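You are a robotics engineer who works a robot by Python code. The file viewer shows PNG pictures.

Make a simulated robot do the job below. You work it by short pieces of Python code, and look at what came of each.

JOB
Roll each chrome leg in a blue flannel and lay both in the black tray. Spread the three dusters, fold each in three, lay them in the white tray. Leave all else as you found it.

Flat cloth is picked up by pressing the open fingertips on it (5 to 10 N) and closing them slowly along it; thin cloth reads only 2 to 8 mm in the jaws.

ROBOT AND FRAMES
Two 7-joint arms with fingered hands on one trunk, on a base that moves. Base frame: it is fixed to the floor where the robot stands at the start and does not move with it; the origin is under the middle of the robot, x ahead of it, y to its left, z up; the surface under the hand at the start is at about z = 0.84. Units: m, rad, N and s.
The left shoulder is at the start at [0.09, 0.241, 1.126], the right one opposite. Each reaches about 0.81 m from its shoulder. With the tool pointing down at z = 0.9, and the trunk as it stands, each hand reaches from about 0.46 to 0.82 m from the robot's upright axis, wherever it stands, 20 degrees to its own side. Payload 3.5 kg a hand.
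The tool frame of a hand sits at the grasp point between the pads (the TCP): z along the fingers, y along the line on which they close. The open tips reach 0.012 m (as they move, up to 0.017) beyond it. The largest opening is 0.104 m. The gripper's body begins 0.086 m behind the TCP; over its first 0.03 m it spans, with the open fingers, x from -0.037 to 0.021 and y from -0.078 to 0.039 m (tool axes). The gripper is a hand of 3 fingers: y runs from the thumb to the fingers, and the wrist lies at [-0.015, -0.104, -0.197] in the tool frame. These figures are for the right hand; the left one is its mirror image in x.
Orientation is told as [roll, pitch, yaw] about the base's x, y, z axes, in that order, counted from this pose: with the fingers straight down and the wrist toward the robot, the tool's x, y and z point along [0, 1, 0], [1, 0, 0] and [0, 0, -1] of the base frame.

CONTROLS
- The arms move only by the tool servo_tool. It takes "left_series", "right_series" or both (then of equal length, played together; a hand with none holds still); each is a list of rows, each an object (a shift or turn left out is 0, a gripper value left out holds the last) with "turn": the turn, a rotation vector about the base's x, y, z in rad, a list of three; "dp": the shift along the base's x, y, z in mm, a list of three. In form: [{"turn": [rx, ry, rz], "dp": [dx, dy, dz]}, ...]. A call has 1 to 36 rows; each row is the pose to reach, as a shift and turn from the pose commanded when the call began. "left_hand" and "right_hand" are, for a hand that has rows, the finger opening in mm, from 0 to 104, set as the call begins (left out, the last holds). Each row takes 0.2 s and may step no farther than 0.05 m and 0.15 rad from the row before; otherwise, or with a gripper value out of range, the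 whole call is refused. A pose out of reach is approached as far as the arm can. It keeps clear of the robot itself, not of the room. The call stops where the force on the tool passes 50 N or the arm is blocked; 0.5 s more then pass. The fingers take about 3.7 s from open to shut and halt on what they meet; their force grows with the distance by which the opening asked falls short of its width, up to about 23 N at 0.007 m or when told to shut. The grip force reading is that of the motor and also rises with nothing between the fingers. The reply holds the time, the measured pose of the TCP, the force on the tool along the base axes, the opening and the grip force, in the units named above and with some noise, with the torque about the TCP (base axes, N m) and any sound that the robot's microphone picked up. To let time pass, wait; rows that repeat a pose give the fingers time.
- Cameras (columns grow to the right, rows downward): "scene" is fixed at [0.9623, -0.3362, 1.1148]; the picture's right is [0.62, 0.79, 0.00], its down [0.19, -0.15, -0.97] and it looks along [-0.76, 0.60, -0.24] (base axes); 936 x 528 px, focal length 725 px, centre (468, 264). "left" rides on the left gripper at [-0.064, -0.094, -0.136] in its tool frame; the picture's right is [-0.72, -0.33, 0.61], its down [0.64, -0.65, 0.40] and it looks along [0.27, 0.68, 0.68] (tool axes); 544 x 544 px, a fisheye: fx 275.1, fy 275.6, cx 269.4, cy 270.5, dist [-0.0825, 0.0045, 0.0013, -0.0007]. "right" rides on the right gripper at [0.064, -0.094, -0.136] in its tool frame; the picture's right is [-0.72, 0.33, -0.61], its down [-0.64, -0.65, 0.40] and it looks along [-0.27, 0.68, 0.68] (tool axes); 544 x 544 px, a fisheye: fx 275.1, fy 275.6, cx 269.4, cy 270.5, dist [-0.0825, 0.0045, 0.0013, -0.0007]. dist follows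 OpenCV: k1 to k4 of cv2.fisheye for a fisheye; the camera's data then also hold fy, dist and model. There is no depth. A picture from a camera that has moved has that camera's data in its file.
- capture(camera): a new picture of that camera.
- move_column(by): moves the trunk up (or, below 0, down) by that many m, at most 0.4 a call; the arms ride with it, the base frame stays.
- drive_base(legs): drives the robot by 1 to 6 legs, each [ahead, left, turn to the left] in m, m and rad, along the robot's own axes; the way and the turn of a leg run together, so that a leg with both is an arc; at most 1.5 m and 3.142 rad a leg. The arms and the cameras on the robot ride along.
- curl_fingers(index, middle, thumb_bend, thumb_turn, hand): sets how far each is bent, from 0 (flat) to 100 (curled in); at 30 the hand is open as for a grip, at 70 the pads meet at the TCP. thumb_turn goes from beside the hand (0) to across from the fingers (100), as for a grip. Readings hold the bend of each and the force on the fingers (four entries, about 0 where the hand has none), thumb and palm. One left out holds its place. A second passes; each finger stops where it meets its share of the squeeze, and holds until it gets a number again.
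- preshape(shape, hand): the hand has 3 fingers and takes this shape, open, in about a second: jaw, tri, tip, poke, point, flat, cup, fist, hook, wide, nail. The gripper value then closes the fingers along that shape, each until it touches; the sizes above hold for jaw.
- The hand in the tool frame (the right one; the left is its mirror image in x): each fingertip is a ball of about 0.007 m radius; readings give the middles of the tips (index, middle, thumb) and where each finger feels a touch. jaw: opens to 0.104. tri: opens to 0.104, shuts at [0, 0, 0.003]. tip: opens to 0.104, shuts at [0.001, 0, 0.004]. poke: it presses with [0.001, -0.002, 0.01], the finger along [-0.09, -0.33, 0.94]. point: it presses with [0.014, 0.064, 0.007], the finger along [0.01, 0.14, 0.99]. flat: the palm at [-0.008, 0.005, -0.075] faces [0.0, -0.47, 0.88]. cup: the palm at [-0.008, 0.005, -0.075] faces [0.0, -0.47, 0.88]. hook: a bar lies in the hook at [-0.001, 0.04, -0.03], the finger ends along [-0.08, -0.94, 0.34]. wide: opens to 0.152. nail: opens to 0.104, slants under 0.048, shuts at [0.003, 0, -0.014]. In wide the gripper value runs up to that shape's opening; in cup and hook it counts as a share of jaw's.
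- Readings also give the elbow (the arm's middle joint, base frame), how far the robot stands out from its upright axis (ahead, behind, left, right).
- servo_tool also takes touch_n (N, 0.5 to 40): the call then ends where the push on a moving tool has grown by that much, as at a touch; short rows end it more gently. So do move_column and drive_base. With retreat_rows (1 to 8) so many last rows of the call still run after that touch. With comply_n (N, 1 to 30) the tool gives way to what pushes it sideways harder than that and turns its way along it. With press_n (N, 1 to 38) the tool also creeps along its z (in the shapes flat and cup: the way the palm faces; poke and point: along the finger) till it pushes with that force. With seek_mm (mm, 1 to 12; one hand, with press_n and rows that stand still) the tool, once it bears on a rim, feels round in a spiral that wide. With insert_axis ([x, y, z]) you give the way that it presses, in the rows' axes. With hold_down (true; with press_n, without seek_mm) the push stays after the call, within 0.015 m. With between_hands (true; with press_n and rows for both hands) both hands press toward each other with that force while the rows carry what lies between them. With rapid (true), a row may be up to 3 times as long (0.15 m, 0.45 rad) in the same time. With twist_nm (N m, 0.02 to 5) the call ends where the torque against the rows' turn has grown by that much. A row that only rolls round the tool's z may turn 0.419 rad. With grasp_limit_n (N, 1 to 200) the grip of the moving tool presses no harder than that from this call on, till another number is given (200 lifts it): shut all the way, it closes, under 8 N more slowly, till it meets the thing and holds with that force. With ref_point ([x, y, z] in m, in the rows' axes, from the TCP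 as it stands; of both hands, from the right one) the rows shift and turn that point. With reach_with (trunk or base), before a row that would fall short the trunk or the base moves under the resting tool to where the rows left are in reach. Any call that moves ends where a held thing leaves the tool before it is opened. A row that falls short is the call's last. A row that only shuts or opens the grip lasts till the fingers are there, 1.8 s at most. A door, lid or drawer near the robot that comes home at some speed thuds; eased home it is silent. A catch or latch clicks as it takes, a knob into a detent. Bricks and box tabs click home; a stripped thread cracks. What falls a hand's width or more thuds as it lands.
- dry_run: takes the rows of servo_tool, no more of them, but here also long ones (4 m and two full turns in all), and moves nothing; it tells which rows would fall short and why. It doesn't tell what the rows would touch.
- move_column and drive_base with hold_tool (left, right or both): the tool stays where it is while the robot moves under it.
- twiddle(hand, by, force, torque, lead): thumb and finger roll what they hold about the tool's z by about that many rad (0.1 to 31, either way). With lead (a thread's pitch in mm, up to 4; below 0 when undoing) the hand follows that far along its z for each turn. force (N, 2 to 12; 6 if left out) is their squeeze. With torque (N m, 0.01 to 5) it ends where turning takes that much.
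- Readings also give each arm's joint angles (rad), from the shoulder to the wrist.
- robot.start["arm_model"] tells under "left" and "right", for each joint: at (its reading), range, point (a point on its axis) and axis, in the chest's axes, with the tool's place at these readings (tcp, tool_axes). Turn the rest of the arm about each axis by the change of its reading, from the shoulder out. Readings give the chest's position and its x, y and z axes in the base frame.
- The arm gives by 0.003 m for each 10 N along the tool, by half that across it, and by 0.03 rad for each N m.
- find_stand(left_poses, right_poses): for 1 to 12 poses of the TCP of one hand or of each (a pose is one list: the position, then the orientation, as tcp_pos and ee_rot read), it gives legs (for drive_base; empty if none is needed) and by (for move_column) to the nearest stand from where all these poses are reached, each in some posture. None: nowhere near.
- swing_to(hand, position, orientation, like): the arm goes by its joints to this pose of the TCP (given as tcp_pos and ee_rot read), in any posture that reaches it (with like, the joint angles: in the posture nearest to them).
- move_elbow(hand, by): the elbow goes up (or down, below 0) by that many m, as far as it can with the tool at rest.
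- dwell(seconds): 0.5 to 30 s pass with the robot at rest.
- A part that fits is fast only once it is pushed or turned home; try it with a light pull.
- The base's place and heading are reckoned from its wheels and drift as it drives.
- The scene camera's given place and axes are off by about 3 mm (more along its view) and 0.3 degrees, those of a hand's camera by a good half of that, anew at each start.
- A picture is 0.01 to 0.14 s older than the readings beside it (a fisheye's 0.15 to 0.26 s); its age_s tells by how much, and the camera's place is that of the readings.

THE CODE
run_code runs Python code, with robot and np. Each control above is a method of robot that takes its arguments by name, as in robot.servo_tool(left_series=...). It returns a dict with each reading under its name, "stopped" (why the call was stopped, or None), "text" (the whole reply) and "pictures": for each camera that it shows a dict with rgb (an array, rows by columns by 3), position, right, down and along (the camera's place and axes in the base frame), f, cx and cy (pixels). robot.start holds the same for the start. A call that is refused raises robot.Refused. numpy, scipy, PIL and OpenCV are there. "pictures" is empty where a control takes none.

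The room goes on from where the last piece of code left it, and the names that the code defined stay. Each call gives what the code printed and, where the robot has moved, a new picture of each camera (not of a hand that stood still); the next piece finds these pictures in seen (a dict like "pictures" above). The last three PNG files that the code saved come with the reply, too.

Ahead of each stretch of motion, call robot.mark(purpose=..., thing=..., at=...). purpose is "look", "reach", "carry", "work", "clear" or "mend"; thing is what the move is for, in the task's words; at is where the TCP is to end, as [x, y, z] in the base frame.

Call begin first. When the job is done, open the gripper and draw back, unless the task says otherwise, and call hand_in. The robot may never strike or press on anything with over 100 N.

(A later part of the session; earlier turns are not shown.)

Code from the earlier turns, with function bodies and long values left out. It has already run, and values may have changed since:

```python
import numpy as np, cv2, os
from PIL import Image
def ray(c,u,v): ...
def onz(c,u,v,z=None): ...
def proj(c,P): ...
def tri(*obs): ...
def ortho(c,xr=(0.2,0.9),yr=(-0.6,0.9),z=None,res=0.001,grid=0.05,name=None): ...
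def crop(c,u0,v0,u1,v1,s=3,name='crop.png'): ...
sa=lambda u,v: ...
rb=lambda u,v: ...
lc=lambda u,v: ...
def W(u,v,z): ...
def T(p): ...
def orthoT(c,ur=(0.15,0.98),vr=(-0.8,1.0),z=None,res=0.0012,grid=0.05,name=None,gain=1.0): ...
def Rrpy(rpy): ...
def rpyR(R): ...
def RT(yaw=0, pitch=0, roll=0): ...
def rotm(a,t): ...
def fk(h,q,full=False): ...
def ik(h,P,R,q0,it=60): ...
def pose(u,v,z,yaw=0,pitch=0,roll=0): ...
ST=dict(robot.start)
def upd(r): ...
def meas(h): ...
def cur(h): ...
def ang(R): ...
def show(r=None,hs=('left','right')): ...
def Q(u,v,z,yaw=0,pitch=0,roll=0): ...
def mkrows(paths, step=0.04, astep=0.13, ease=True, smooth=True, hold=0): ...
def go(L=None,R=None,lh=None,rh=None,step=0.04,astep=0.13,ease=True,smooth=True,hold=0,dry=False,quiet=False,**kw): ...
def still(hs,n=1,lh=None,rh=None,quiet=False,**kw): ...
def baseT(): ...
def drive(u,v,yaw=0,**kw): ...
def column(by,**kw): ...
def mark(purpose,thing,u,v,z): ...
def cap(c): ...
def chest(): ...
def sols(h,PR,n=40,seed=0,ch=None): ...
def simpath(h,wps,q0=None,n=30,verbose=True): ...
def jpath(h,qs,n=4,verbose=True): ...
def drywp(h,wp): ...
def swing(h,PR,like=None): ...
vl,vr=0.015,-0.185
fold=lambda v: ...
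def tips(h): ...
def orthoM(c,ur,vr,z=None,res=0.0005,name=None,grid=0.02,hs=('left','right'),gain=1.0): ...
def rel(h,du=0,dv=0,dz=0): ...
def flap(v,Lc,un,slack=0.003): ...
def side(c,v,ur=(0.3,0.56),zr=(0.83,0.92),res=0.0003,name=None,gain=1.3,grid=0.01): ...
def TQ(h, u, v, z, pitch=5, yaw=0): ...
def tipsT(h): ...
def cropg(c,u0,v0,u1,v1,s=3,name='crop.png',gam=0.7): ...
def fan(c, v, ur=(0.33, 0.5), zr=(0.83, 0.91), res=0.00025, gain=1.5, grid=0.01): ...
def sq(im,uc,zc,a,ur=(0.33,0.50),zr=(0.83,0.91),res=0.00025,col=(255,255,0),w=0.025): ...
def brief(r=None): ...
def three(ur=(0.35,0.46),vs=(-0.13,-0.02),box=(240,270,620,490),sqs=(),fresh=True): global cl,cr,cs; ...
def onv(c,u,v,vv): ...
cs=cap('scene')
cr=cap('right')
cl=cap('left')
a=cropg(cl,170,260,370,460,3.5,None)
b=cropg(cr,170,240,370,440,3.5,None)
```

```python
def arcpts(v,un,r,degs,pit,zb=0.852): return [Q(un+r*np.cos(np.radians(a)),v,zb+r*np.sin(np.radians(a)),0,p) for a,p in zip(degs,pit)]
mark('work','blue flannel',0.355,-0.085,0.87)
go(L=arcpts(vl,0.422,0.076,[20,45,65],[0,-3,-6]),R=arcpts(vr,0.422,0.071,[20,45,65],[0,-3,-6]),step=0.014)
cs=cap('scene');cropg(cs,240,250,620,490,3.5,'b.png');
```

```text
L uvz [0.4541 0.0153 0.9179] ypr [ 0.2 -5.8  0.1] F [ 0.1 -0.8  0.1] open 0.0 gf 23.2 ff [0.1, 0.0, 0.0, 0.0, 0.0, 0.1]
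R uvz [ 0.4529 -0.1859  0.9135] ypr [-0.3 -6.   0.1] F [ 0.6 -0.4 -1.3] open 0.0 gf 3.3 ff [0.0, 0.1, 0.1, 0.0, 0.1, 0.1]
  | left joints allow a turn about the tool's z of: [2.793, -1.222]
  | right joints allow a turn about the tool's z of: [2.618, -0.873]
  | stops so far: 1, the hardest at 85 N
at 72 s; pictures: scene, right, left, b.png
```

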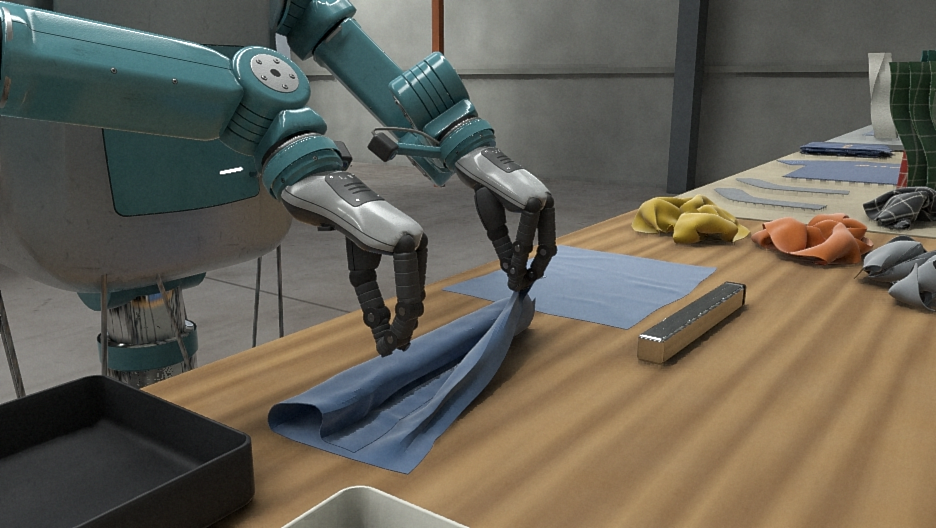

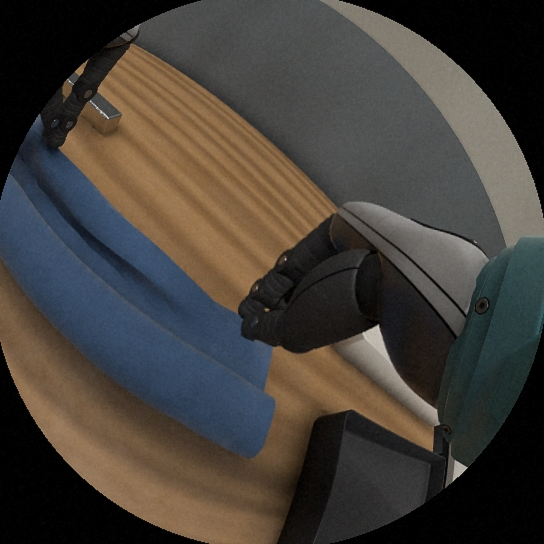

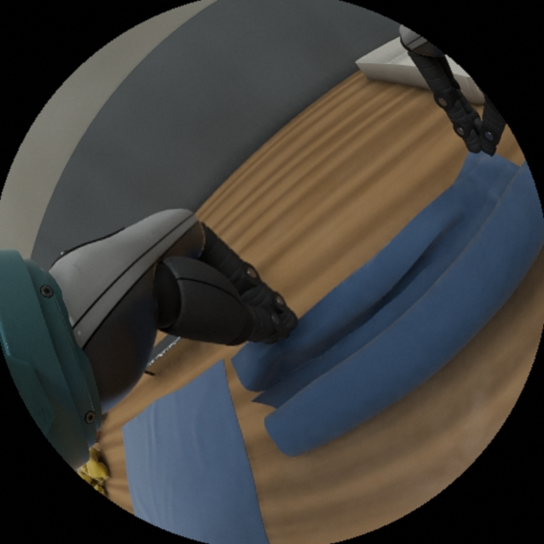

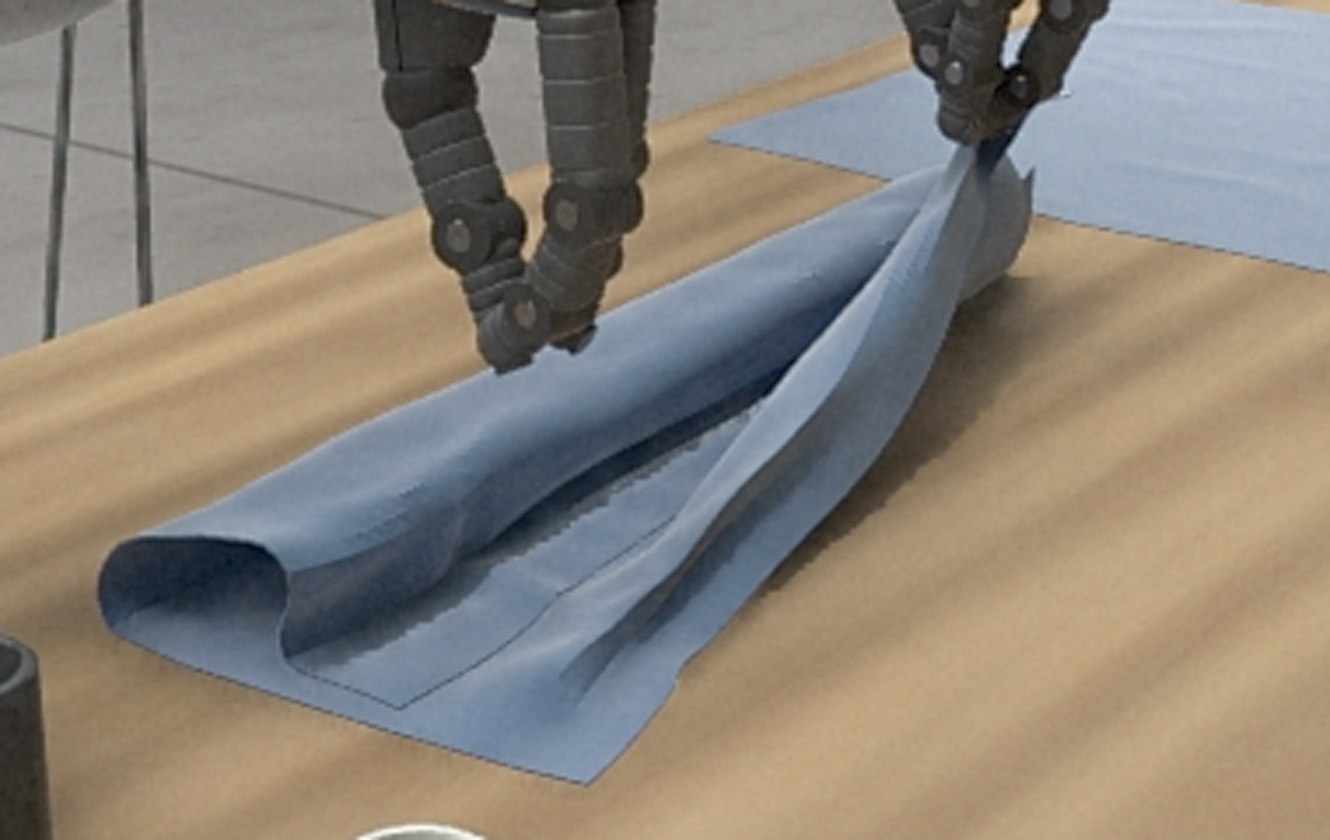

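```python
cr=seen['right'];cl=seen['left'];cs=seen['scene']
a=orthoM(cl,(0.38,0.56),(-0.3,-0.05),0.845,gain=1.6,res=0.0003);b=orthoM(cr,(0.38,0.56),(-0.3,-0.05),0.845,gain=1.6,res=0.0003);c=orthoM(cs,(0.38,0.56),(-0.3,-0.05),0.843,gain=1.6,res=0.0003)
Image.fromarray(np.vstack([np.hstack([a,b]),np.hstack([c,c*0])])).save('a.png')
```

```text
at 72 s; pictures: a.png
```

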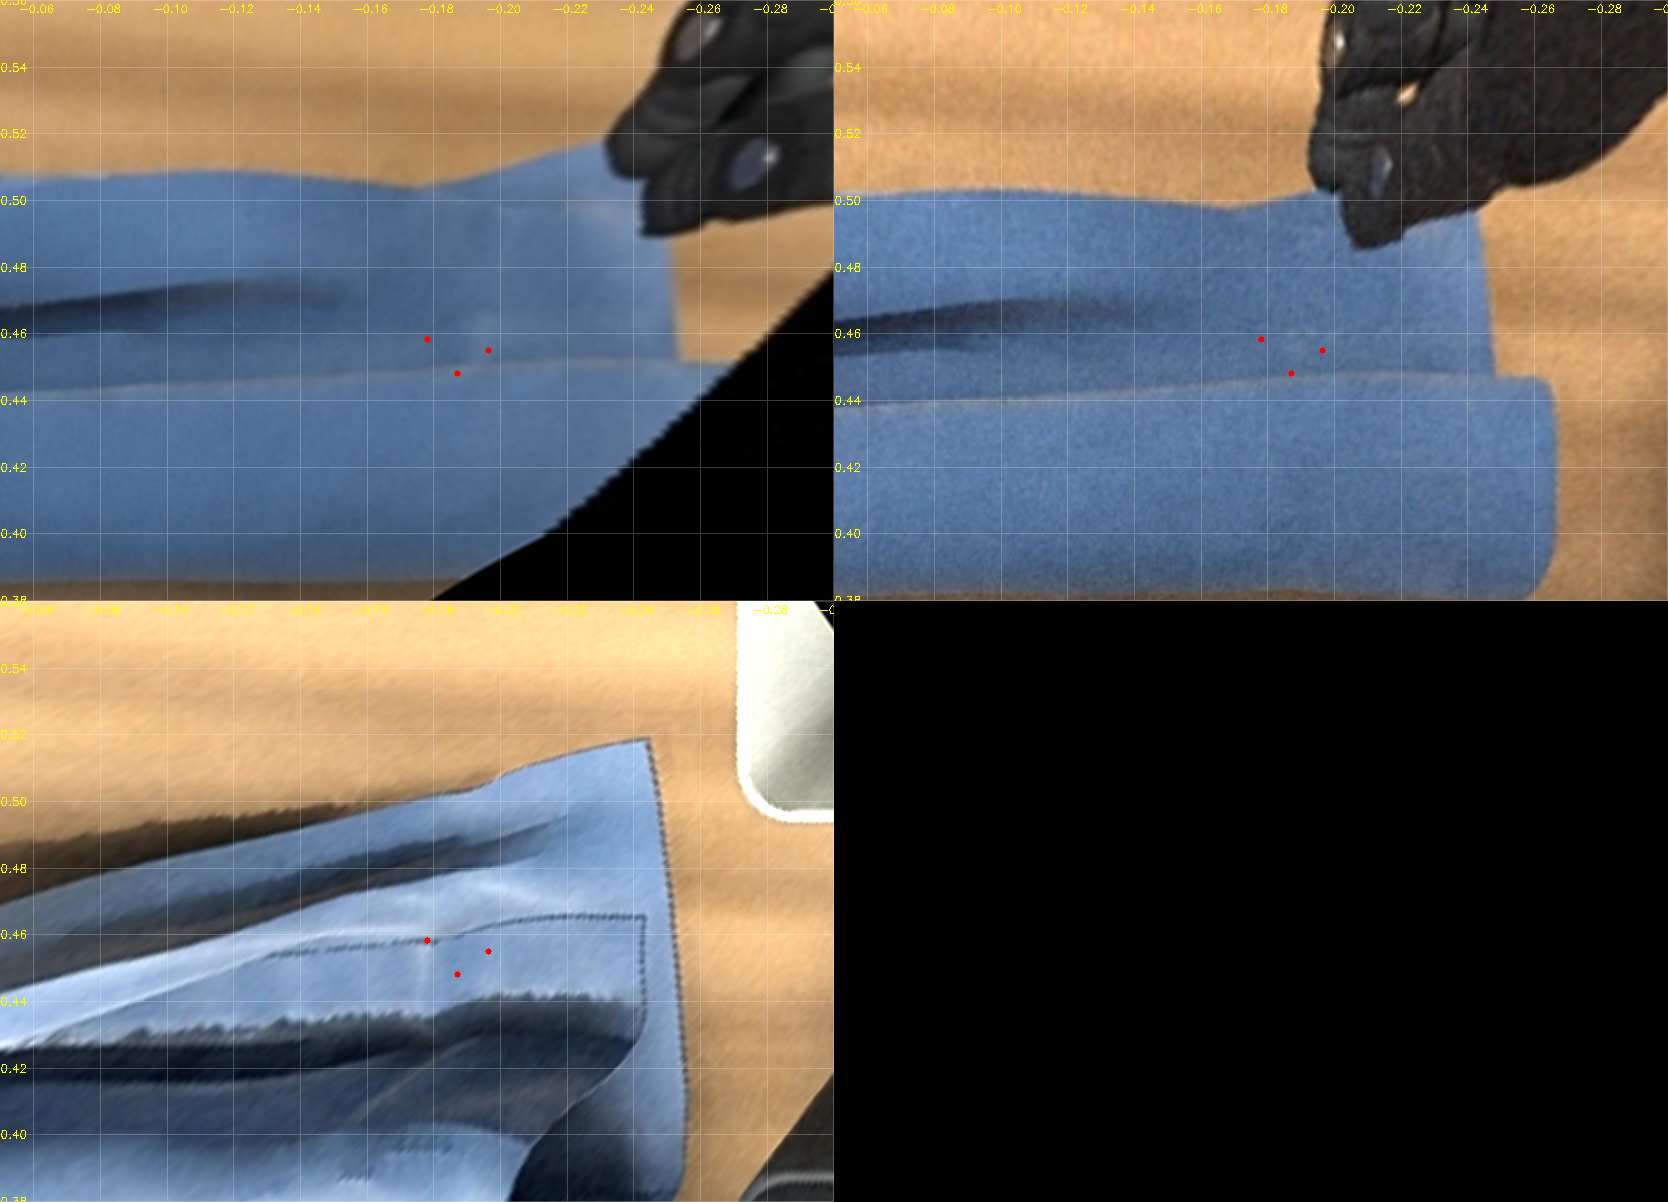

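```python
mark('mend','blue flannel far edge',0.488,-0.18,0.853)
go(R=[Q(0.482,-0.18,0.89,0,-2),Q(0.488,-0.18,0.863)],rh=27,step=0.014,hold=1,quiet=True)
go(R=[Q(0.488,-0.18,0.855)],step=0.004,ease=False,hold=2,press_n=6)
go(R=[rel('right',-0.002)],rh=0,step=0.001,ease=False,hold=5,press_n=6)
go(R=arcpts(-0.182,0.422,0.068,[20,45,65],[0,-3,-6]),step=0.014,hold=1)
cs=cap('scene');cropg(cs,240,250,620,490,3.5,'b.png');
```

```text
R uvz [ 0.4887 -0.1802  0.8524] ypr [-0.2  0.   0.3] F [ 0.2 -0.9  7.4] open 0.0271 gf 0.2 ff [0.6, 0.1, 0.0, 0.0, 2.5, 0.0]
  | right joints allow a turn about the tool's z of: [1.571, -0.698]
  | stops so far: 1, the hardest at 85 N
R uvz [ 0.4864 -0.1797  0.8532] ypr [-0.2  0.   0.3] F [-0.6  0.4  4.4] open 0.0 gf 23.3 ff [0.1, 0.0, 0.0, 0.1, 1.6, 0.0]
  | right joints allow a turn about the tool's z of: [1.571, -0.698]
  | stops so far: 1, the hardest at 85 N
R uvz [ 0.451  -0.1837  0.9113] ypr [ 0.1 -6.1 -0.3] F [ 0.4  0.5 -1.6] open 0.0 gf 23.0 ff [0.0, 0.0, 0.1, 0.1, 0.0, 0.1]
  | right joints allow a turn about the tool's z of: [2.618, -0.873]
  | stops so far: 1, the hardest at 85 N
at 79 s; pictures: scene, b.png
```

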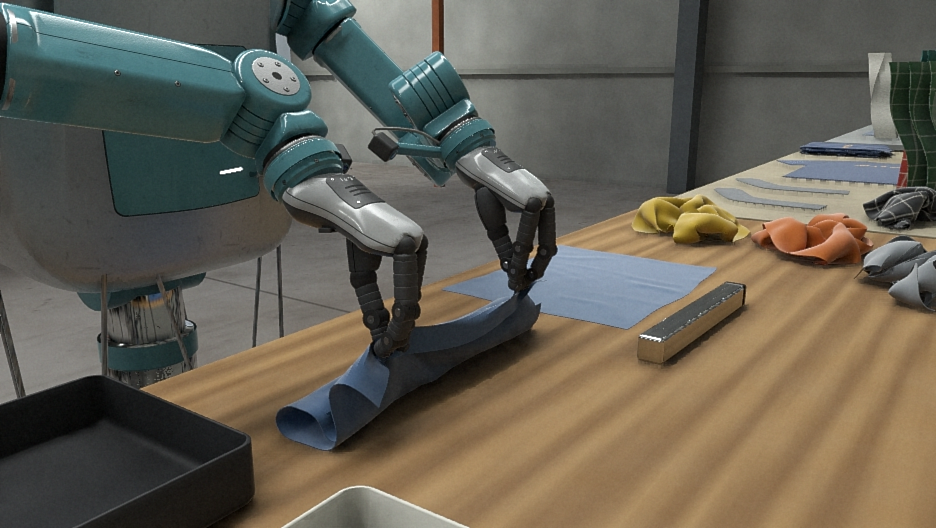

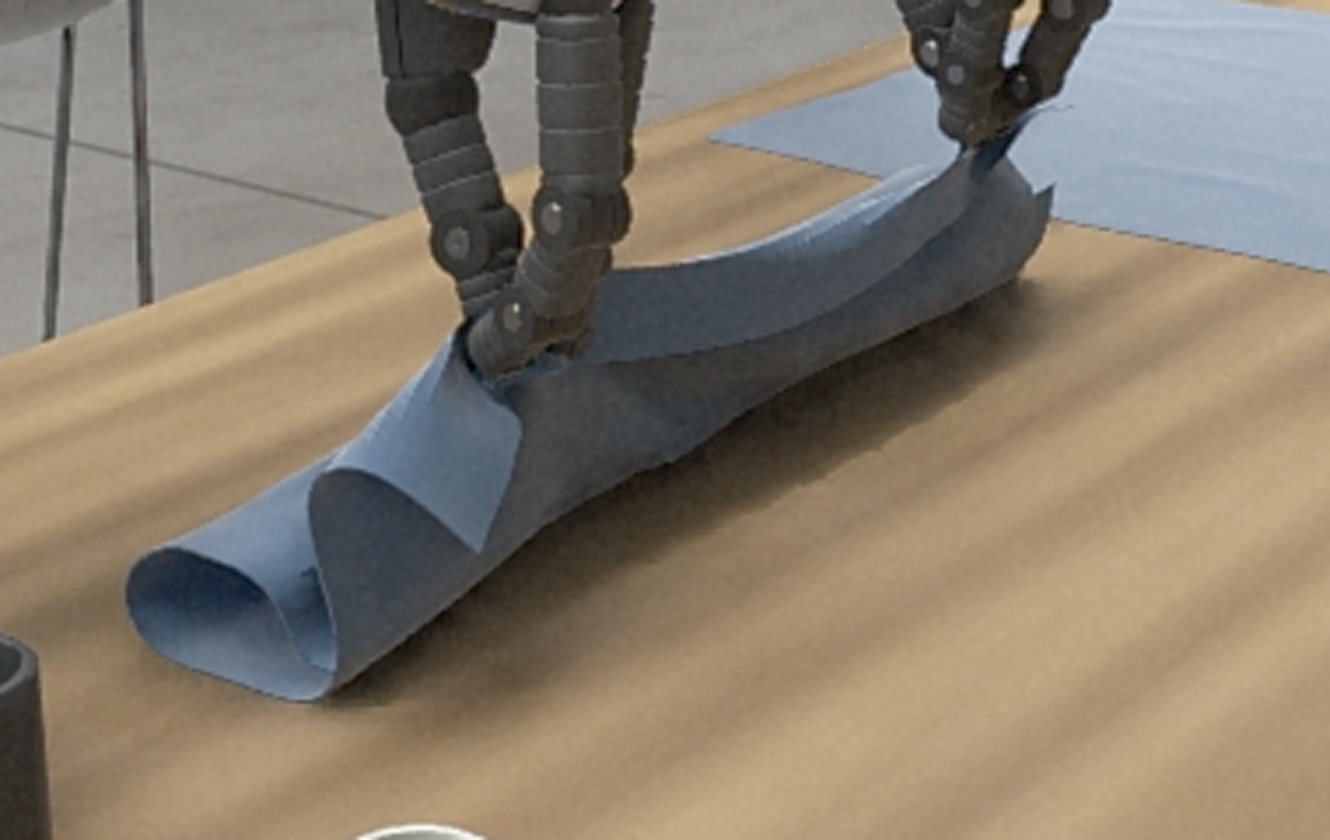

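```python
mark('work','blue flannel',0.345,-0.085,0.87)
go(L=[Q(0.425,vl,0.921,0,-9),Q(0.397,vl,0.905,0,-13),Q(0.375,vl,0.886,0,-16),Q(0.342,vl,0.874,0,-18)],
   R=[Q(0.427,-0.182,0.914,0,-9),Q(0.402,-0.182,0.902,0,-13),Q(0.381,-0.182,0.886,0,-16),Q(0.348,-0.182,0.874,0,-18)],step=0.009,hold=1)
three(ur=(0.32,0.46),vs=(-0.13,-0.04),box=(200,250,560,470))
```

```text
L uvz [0.3423 0.0155 0.8712] ypr [  0.1 -18.   -0.2] F [ 0.2 -1.7  0.1] open 0.0 gf 22.9 ff [0.0, 0.1, 0.0, 0.1, 0.0, 0.0]
R uvz [ 0.3483 -0.1821  0.8722] ypr [ -0.1 -17.5  -0.6] F [1.8 0.3 0.3] open 0.0 gf 22.8 ff [0.0, 0.1, 0.0, 0.0, 0.0, 0.0]
  | left joints allow a turn about the tool's z of: [5.411, -1.222]
  | right joints allow a turn about the tool's z of: [5.411, 0.0]
  | stops so far: 1, the hardest at 85 N
at 83 s; pictures: scene, right, left, a.png, b.png
```

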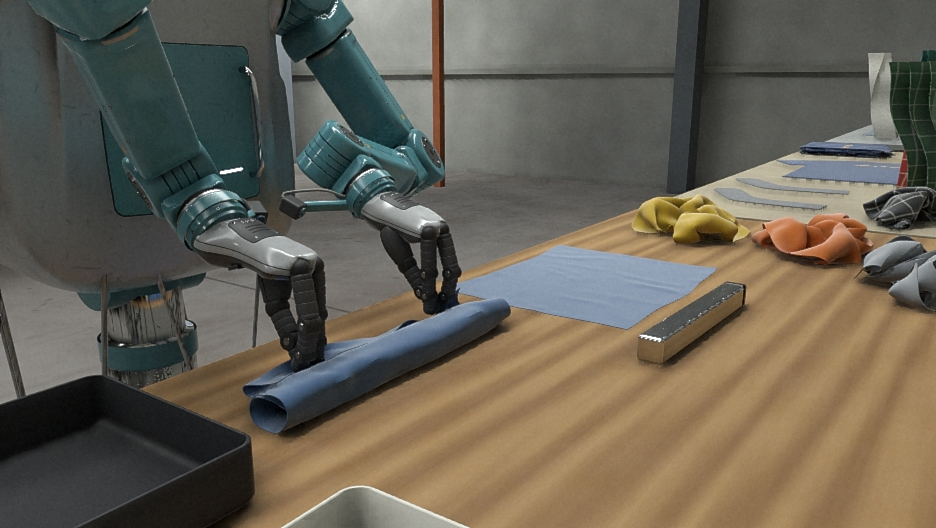

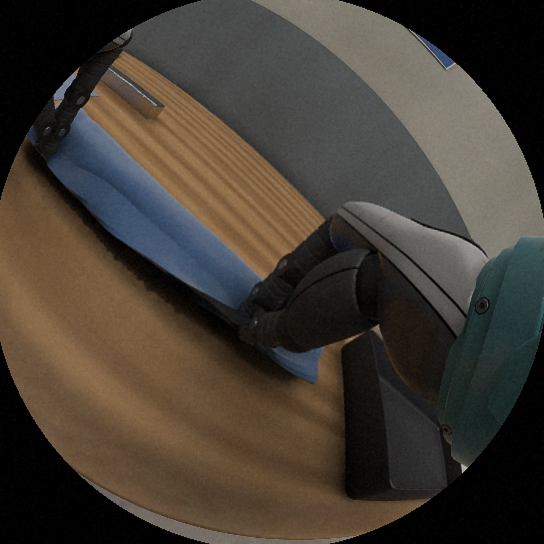

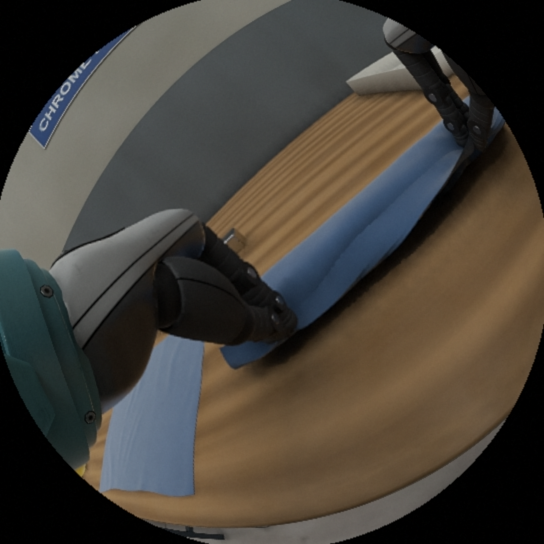

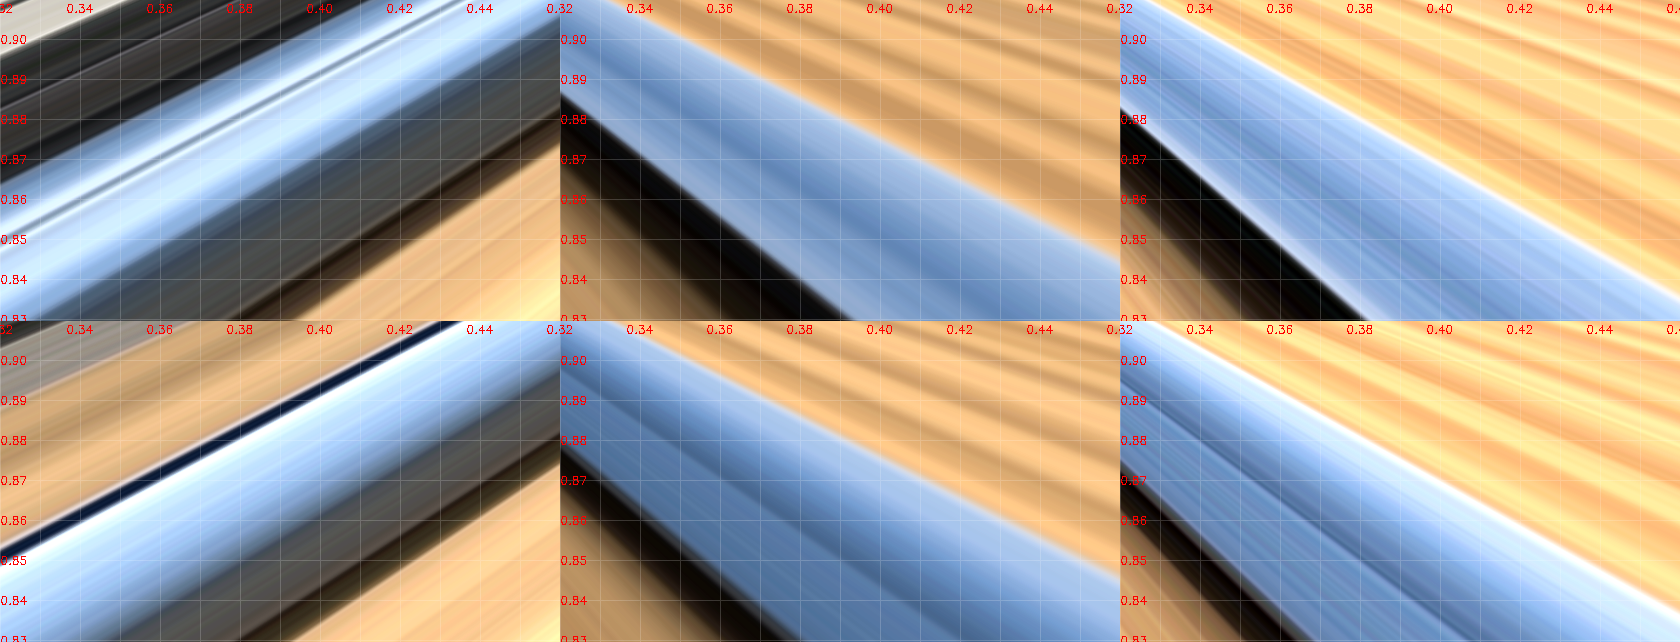

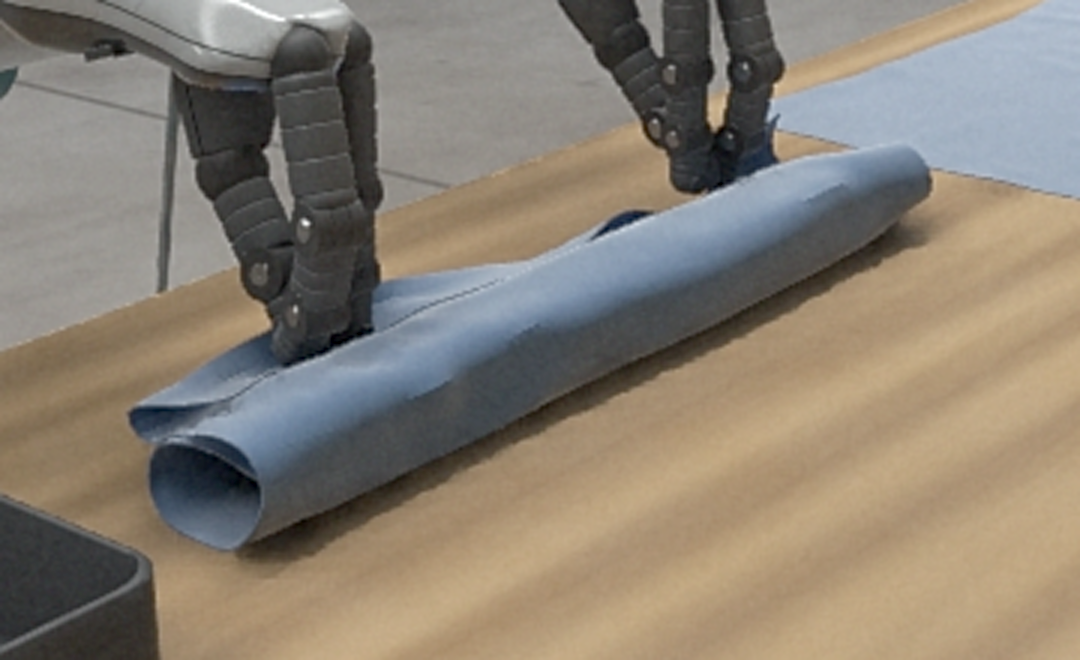

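```python
cropg(cl,0,0,200,200,5,'c.png')
mark('work','blue flannel end',0.29,-0.085,0.857)
go(L=[Q(0.326,vl,0.869,0,-9),Q(0.317,vl,0.8575,0,2)],R=[Q(0.331,-0.182,0.869,0,-9),Q(0.321,-0.182,0.8565,0,2)],step=0.006,astep=0.08,hold=1)
mark('clear','blue flannel end',0.28,-0.085,0.90)
go(L=[Q(0.300,vl,0.8575,0,5),Q(0.272,vl,0.8575,0,6),Q(0.268,vl,0.885,0,6)],R=[Q(0.304,-0.182,0.8565,0,5),Q(0.276,-0.182,0.8565,0,6),Q(0.272,-0.182,0.885,0,6)],lh=20,rh=20,step=0.006,ease=False,hold=1)
three(ur=(0.28,0.42),vs=(-0.13,-0.04),box=(170,250,530,470))
```

```text
L uvz [0.3167 0.0149 0.8557] ypr [-0.1  1.9 -0.1] F [-0.  -1.5  2.8] open 0.0 gf 23.1 ff [0.0, 0.0, 0.1, 0.0, 0.0, 0.1]
R uvz [ 0.3212 -0.1831  0.8549] ypr [-0.2  1.9 -0.5] F [-0.6  0.6  2.6] open 0.0 gf 22.8 ff [0.0, 0.0, 0.0, 0.0, 0.0, 0.0]
  | left joints allow a turn about the tool's z of: [4.363, -0.524]
  | right joints allow a turn about the tool's z of: [5.061, -1.222]
  | stops so far: 1, the hardest at 85 N
L uvz [0.2682 0.016  0.8816] ypr [ 0.   6.1 -0. ] F [-0.2 -0.9 -1. ] open 0.0191 gf 0.0 ff [0.1, 0.1, 0.0, 0.0, 0.0, 0.1]
R uvz [ 0.2723 -0.1831  0.8823] ypr [ 0.   6.  -0.3] F [-0.1 -0.5 -0.6] open 0.0208 gf 0.1 ff [0.0, 0.0, 0.1, 0.0, 0.1, 0.0]
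  | left joints allow a turn about the tool's z of: [4.538, -0.175]
  | right joints allow a turn about the tool's z of: [4.887, -1.047]
  | stops so far: 1, the hardest at 85 N
at 88 s; pictures: scene, right, left, c.png, a.png, b.png
```

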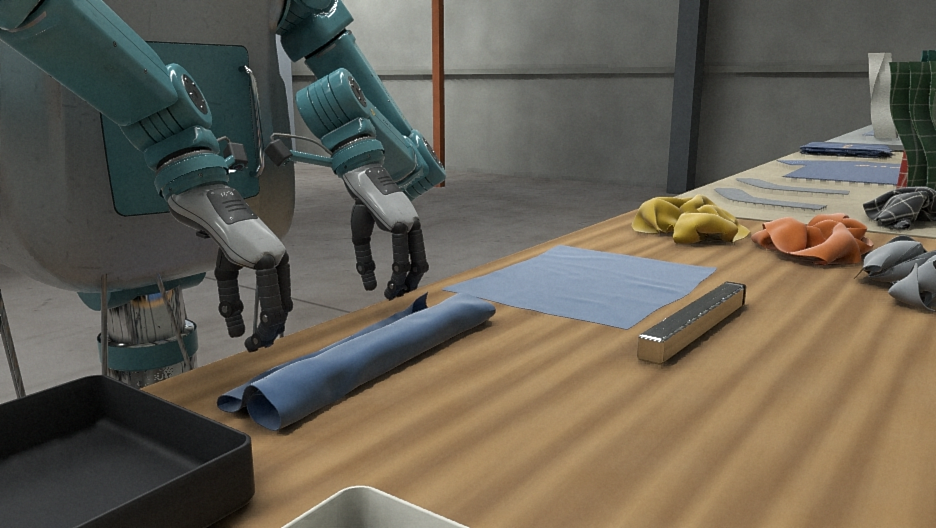

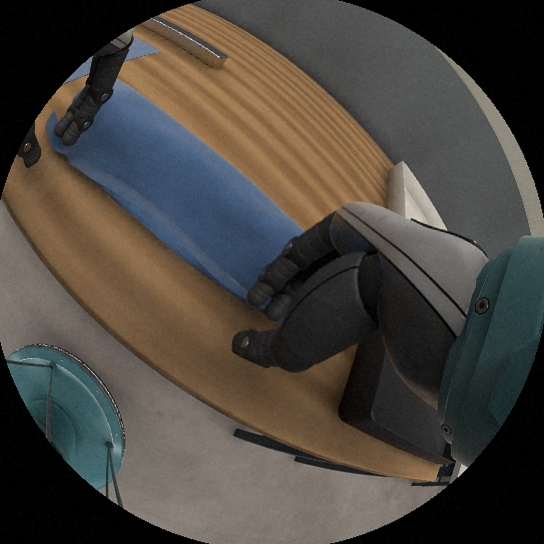

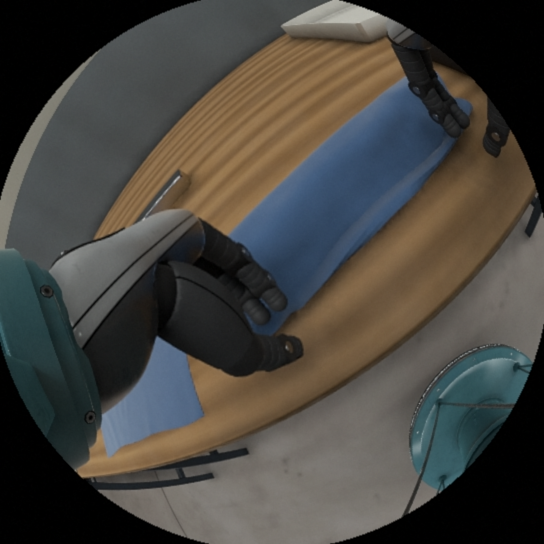

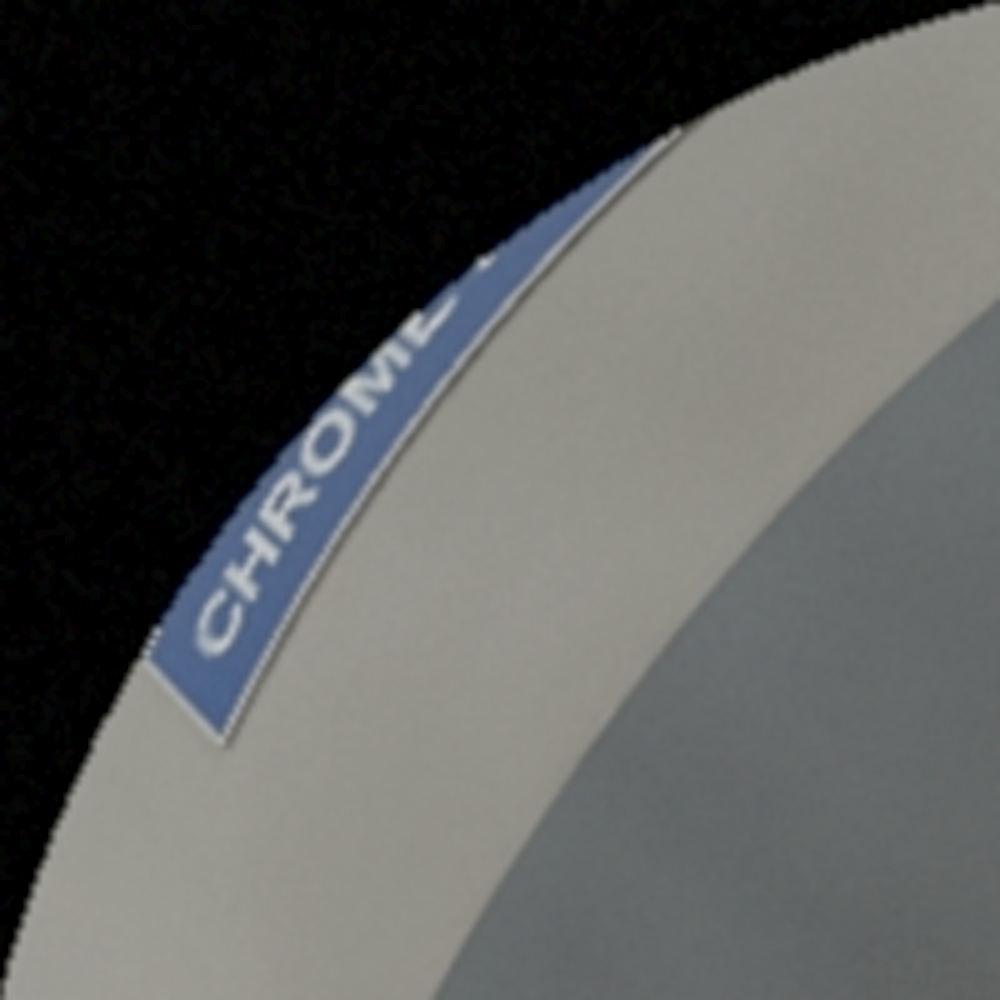

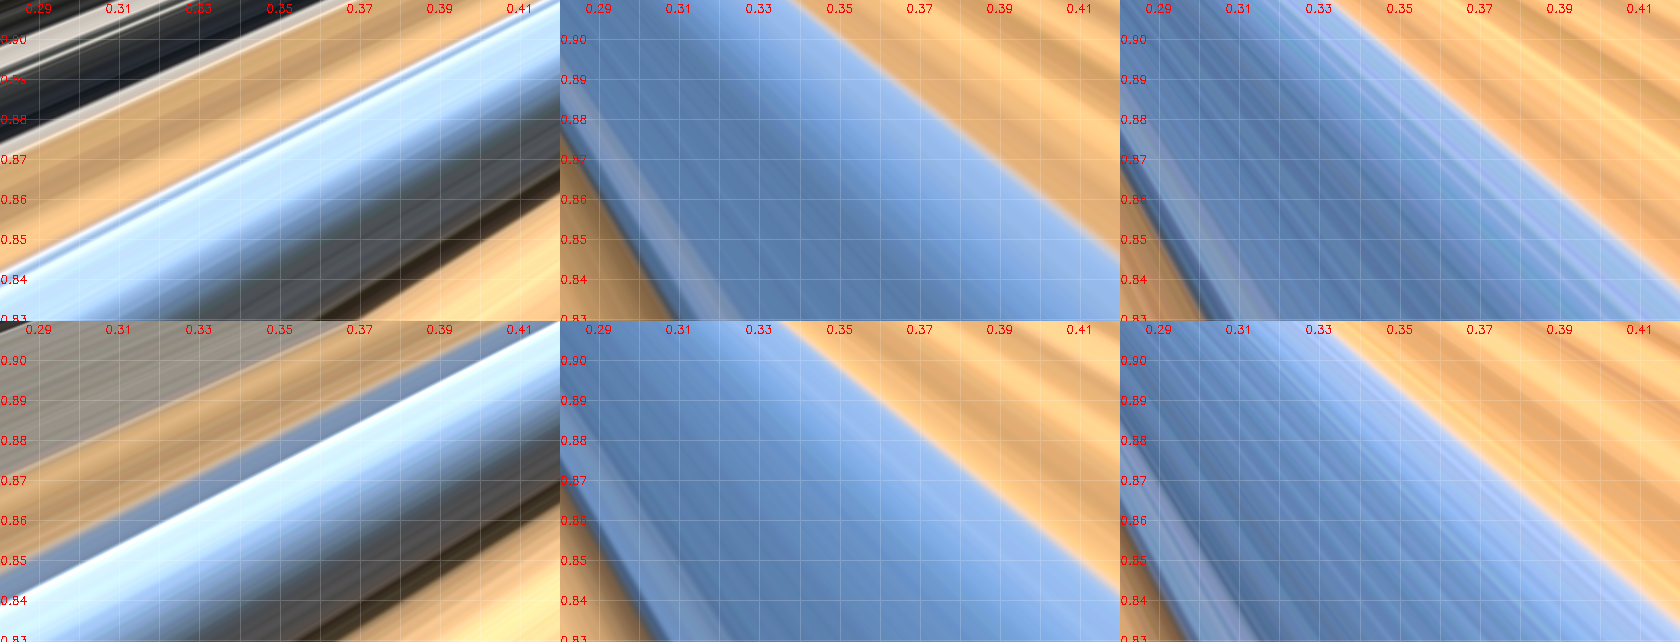

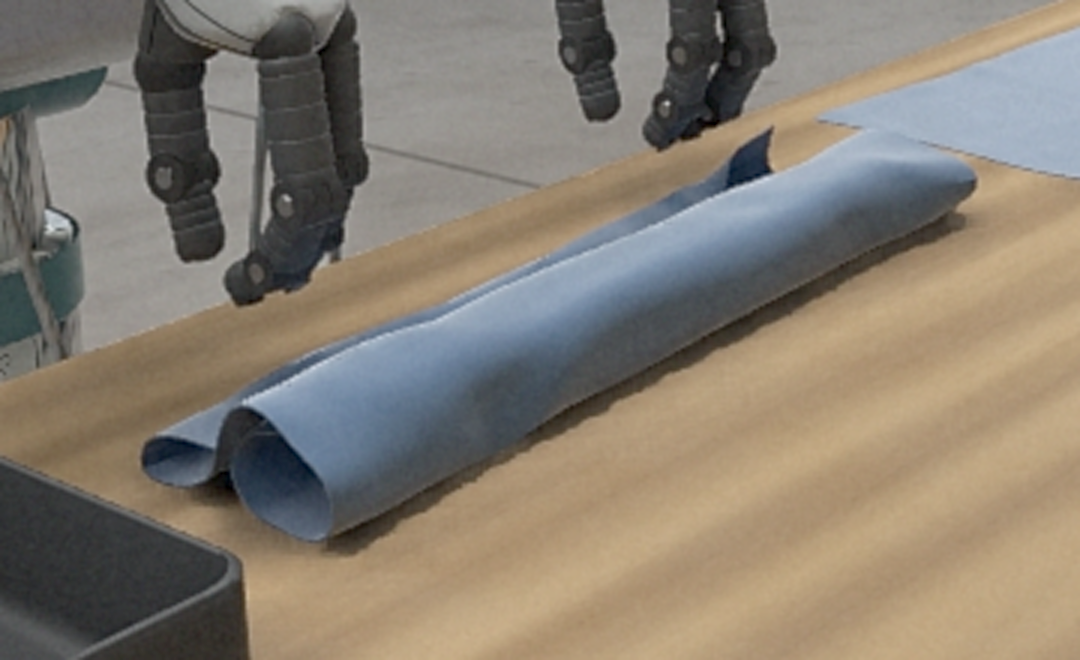

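```python
mark('reach','second chrome leg',0.595,0.185,0.862)
Lw=[Q(0.30,0.03,0.925,0,3),Q(0.48,0.13,0.94,-2,0),Q(0.595,0.185,0.905,-3)];Rw=[Q(0.29,-0.19,0.925,0,4),Q(0.33,-0.24,0.94,0,2),Q(0.36,-0.28,0.945)]
print(drywp('left',Lw+[Q(0.595,0.185,0.86,-3)]));simpath('left',Lw+[Q(0.595,0.185,0.86,-3)])
go(L=Lw,R=Rw,lh=46,rh=26,step=0.042)
print(ST['left_joint angles'],ST['right_joint angles'])
cl=cap('left')
orthoM(cl,(0.5,0.68),(0.0,0.4),z=0.868,res=0.0004,name='a.png');
```

```text
every row is in reach
[0.3   0.03  0.925] [ 0.58  0.49 -0.92  2.36  0.2  -1.9   1.06] elbow [0.1264 0.2806 0.999 ] err 0.0
[0.48 0.13 0.94] [ 0.8   0.6  -0.69  1.8   0.51 -1.44  0.68] elbow [0.1675 0.3156 1.0536] err 0.0001
[0.595 0.185 0.905] [ 1.02  0.45 -0.7   1.07  0.62 -1.08  0.3 ] elbow [0.2202 0.2728 1.0859] err 0.0001
[0.595 0.185 0.86 ] [ 0.99  0.41 -0.71  0.96  0.61 -0.96  0.27] elbow [0.2177 0.2612 1.0744] err 0.0
L uvz [0.595  0.1861 0.9025] ypr [-2.7  0.2 -0.2] F [-0.2 -0.3  0.2] open 0.0445 gf 0.1 ff [0.0, 0.1, 0.1, 0.0, 0.1, 0.1]
R uvz [ 0.3603 -0.2812  0.9421] ypr [ 0.1  0.  -0.2] F [ 0.5 -0.1 -0.7] open 0.0252 gf 0.0 ff [0.1, 0.1, 0.0, 0.1, 0.0, 0.0]
  | left joints allow a turn about the tool's z of: [0.698, -1.222]
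  | right joints allow a turn about the tool's z of: [5.236, -0.873]
  | stops so far: 1, the hardest at 85 N
[1.023, 0.443, -0.688, 1.065, 0.618, -1.08, 0.297] [1.841, 0.887, -2.152, 2.283, -2.501, 1.15, -1.449]
at 91 s; pictures: scene, right, left, a.png
```

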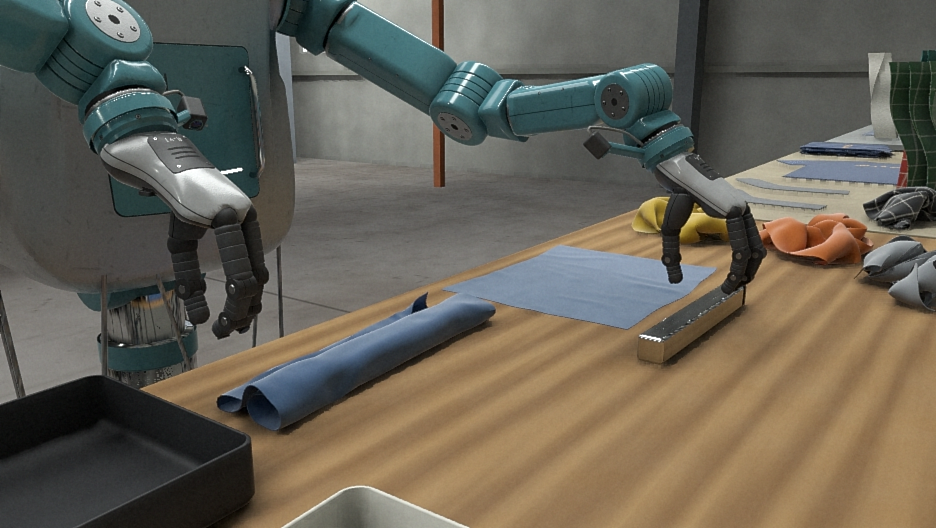

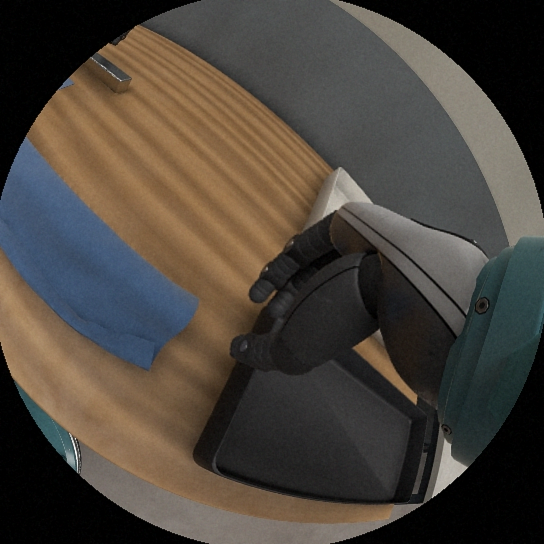

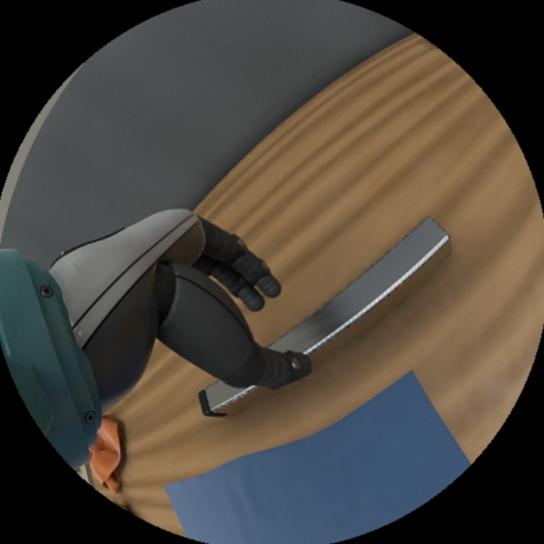

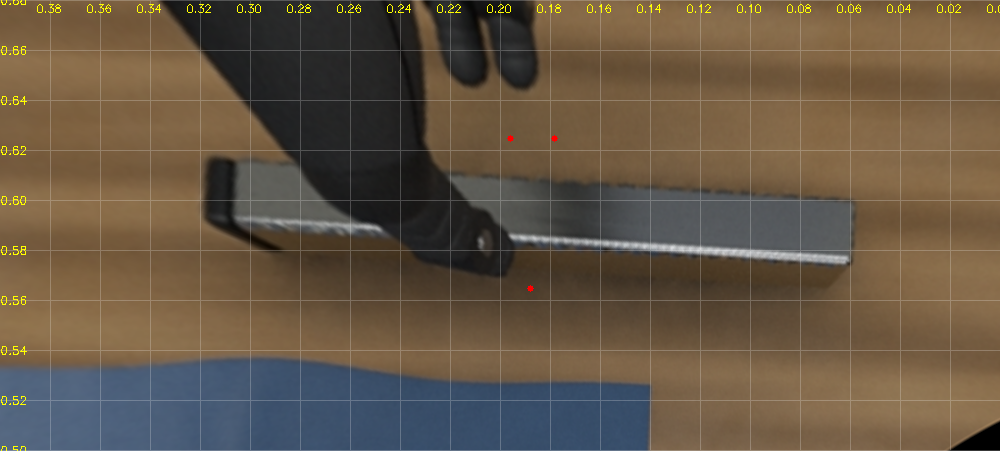

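```python
go(L=[Q(0.595,0.187,0.8635,-3.5)],lh=42,step=0.02)
still(['left'],1,lh=0,grasp_limit_n=16)
mark('carry','second chrome leg',0.372,0.315,0.864)
go(L=[Q(0.585,0.18,0.90,-3),Q(0.49,0.09,0.925,-1),Q(0.40,-0.02,0.925,0)],step=0.04)
drive(-0.075,0.315)
cr=cap('right');cl=cap('left')
a=orthoM(cl,(0.2,0.58),(0.08,0.56),0.843,gain=1.3,res=0.0006);b=orthoM(cr,(0.2,0.58),(0.08,0.56),0.843,gain=1.3,res=0.0006)
Image.fromarray(np.hstack([a,b])).save('a.png')
```

```text
L uvz [0.5949 0.1871 0.8605] ypr [-3.1  0.1 -0.2] F [-0.1 -0.6  0.2] open 0.0417 gf 0.0 ff [0.1, 0.0, 0.1, 0.0, 0.0, 0.0]
  | left joints allow a turn about the tool's z of: [0.524, -1.047]
  | stops so far: 1, the hardest at 85 N
L uvz [0.5944 0.1876 0.8604] ypr [-3.1  0.1 -0.2] F [-0.8 -0.6  0. ] open 0.0226 gf 15.6 ff [8.9, 5.2, 0.1, 0.0, 14.7, 0.1]
  | left joints allow a turn about the tool's z of: [0.524, -1.047]
  | stops so far: 1, the hardest at 85 N
L uvz [ 0.3993 -0.0195  0.9216] ypr [ 0.3  0.  -0.1] F [ 0.1 -0.6 -3. ] open 0.0223 gf 16.2 ff [9.7, 5.8, 0.1, 0.1, 15.5, 0.0]
  | left joints allow a turn about the tool's z of: [3.84, -0.524]
  | stops so far: 1, the hardest at 85 N
base [-0.0722  0.3257 -0.0977]
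L uvz [0.3999 0.3891 0.9223] ypr [ 0.6  0.  -0.1] F [-0.2 -0.8 -3.3] open 0.0217 gf 15.9 ff [9.4, 5.8, 0.0, 0.0, 15.1, 0.0]
R uvz [0.3621 0.1272 0.9422] ypr [ 0.5  0.  -0.2] F [ 0.4 -0.7 -0.8] open 0.0252 gf 0.0 ff [0.0, 0.0, 0.0, 0.0, 0.0, 0.1]
  | stops so far: 1, the hardest at 85 N
at 99 s; pictures: scene, right, left, a.png
```

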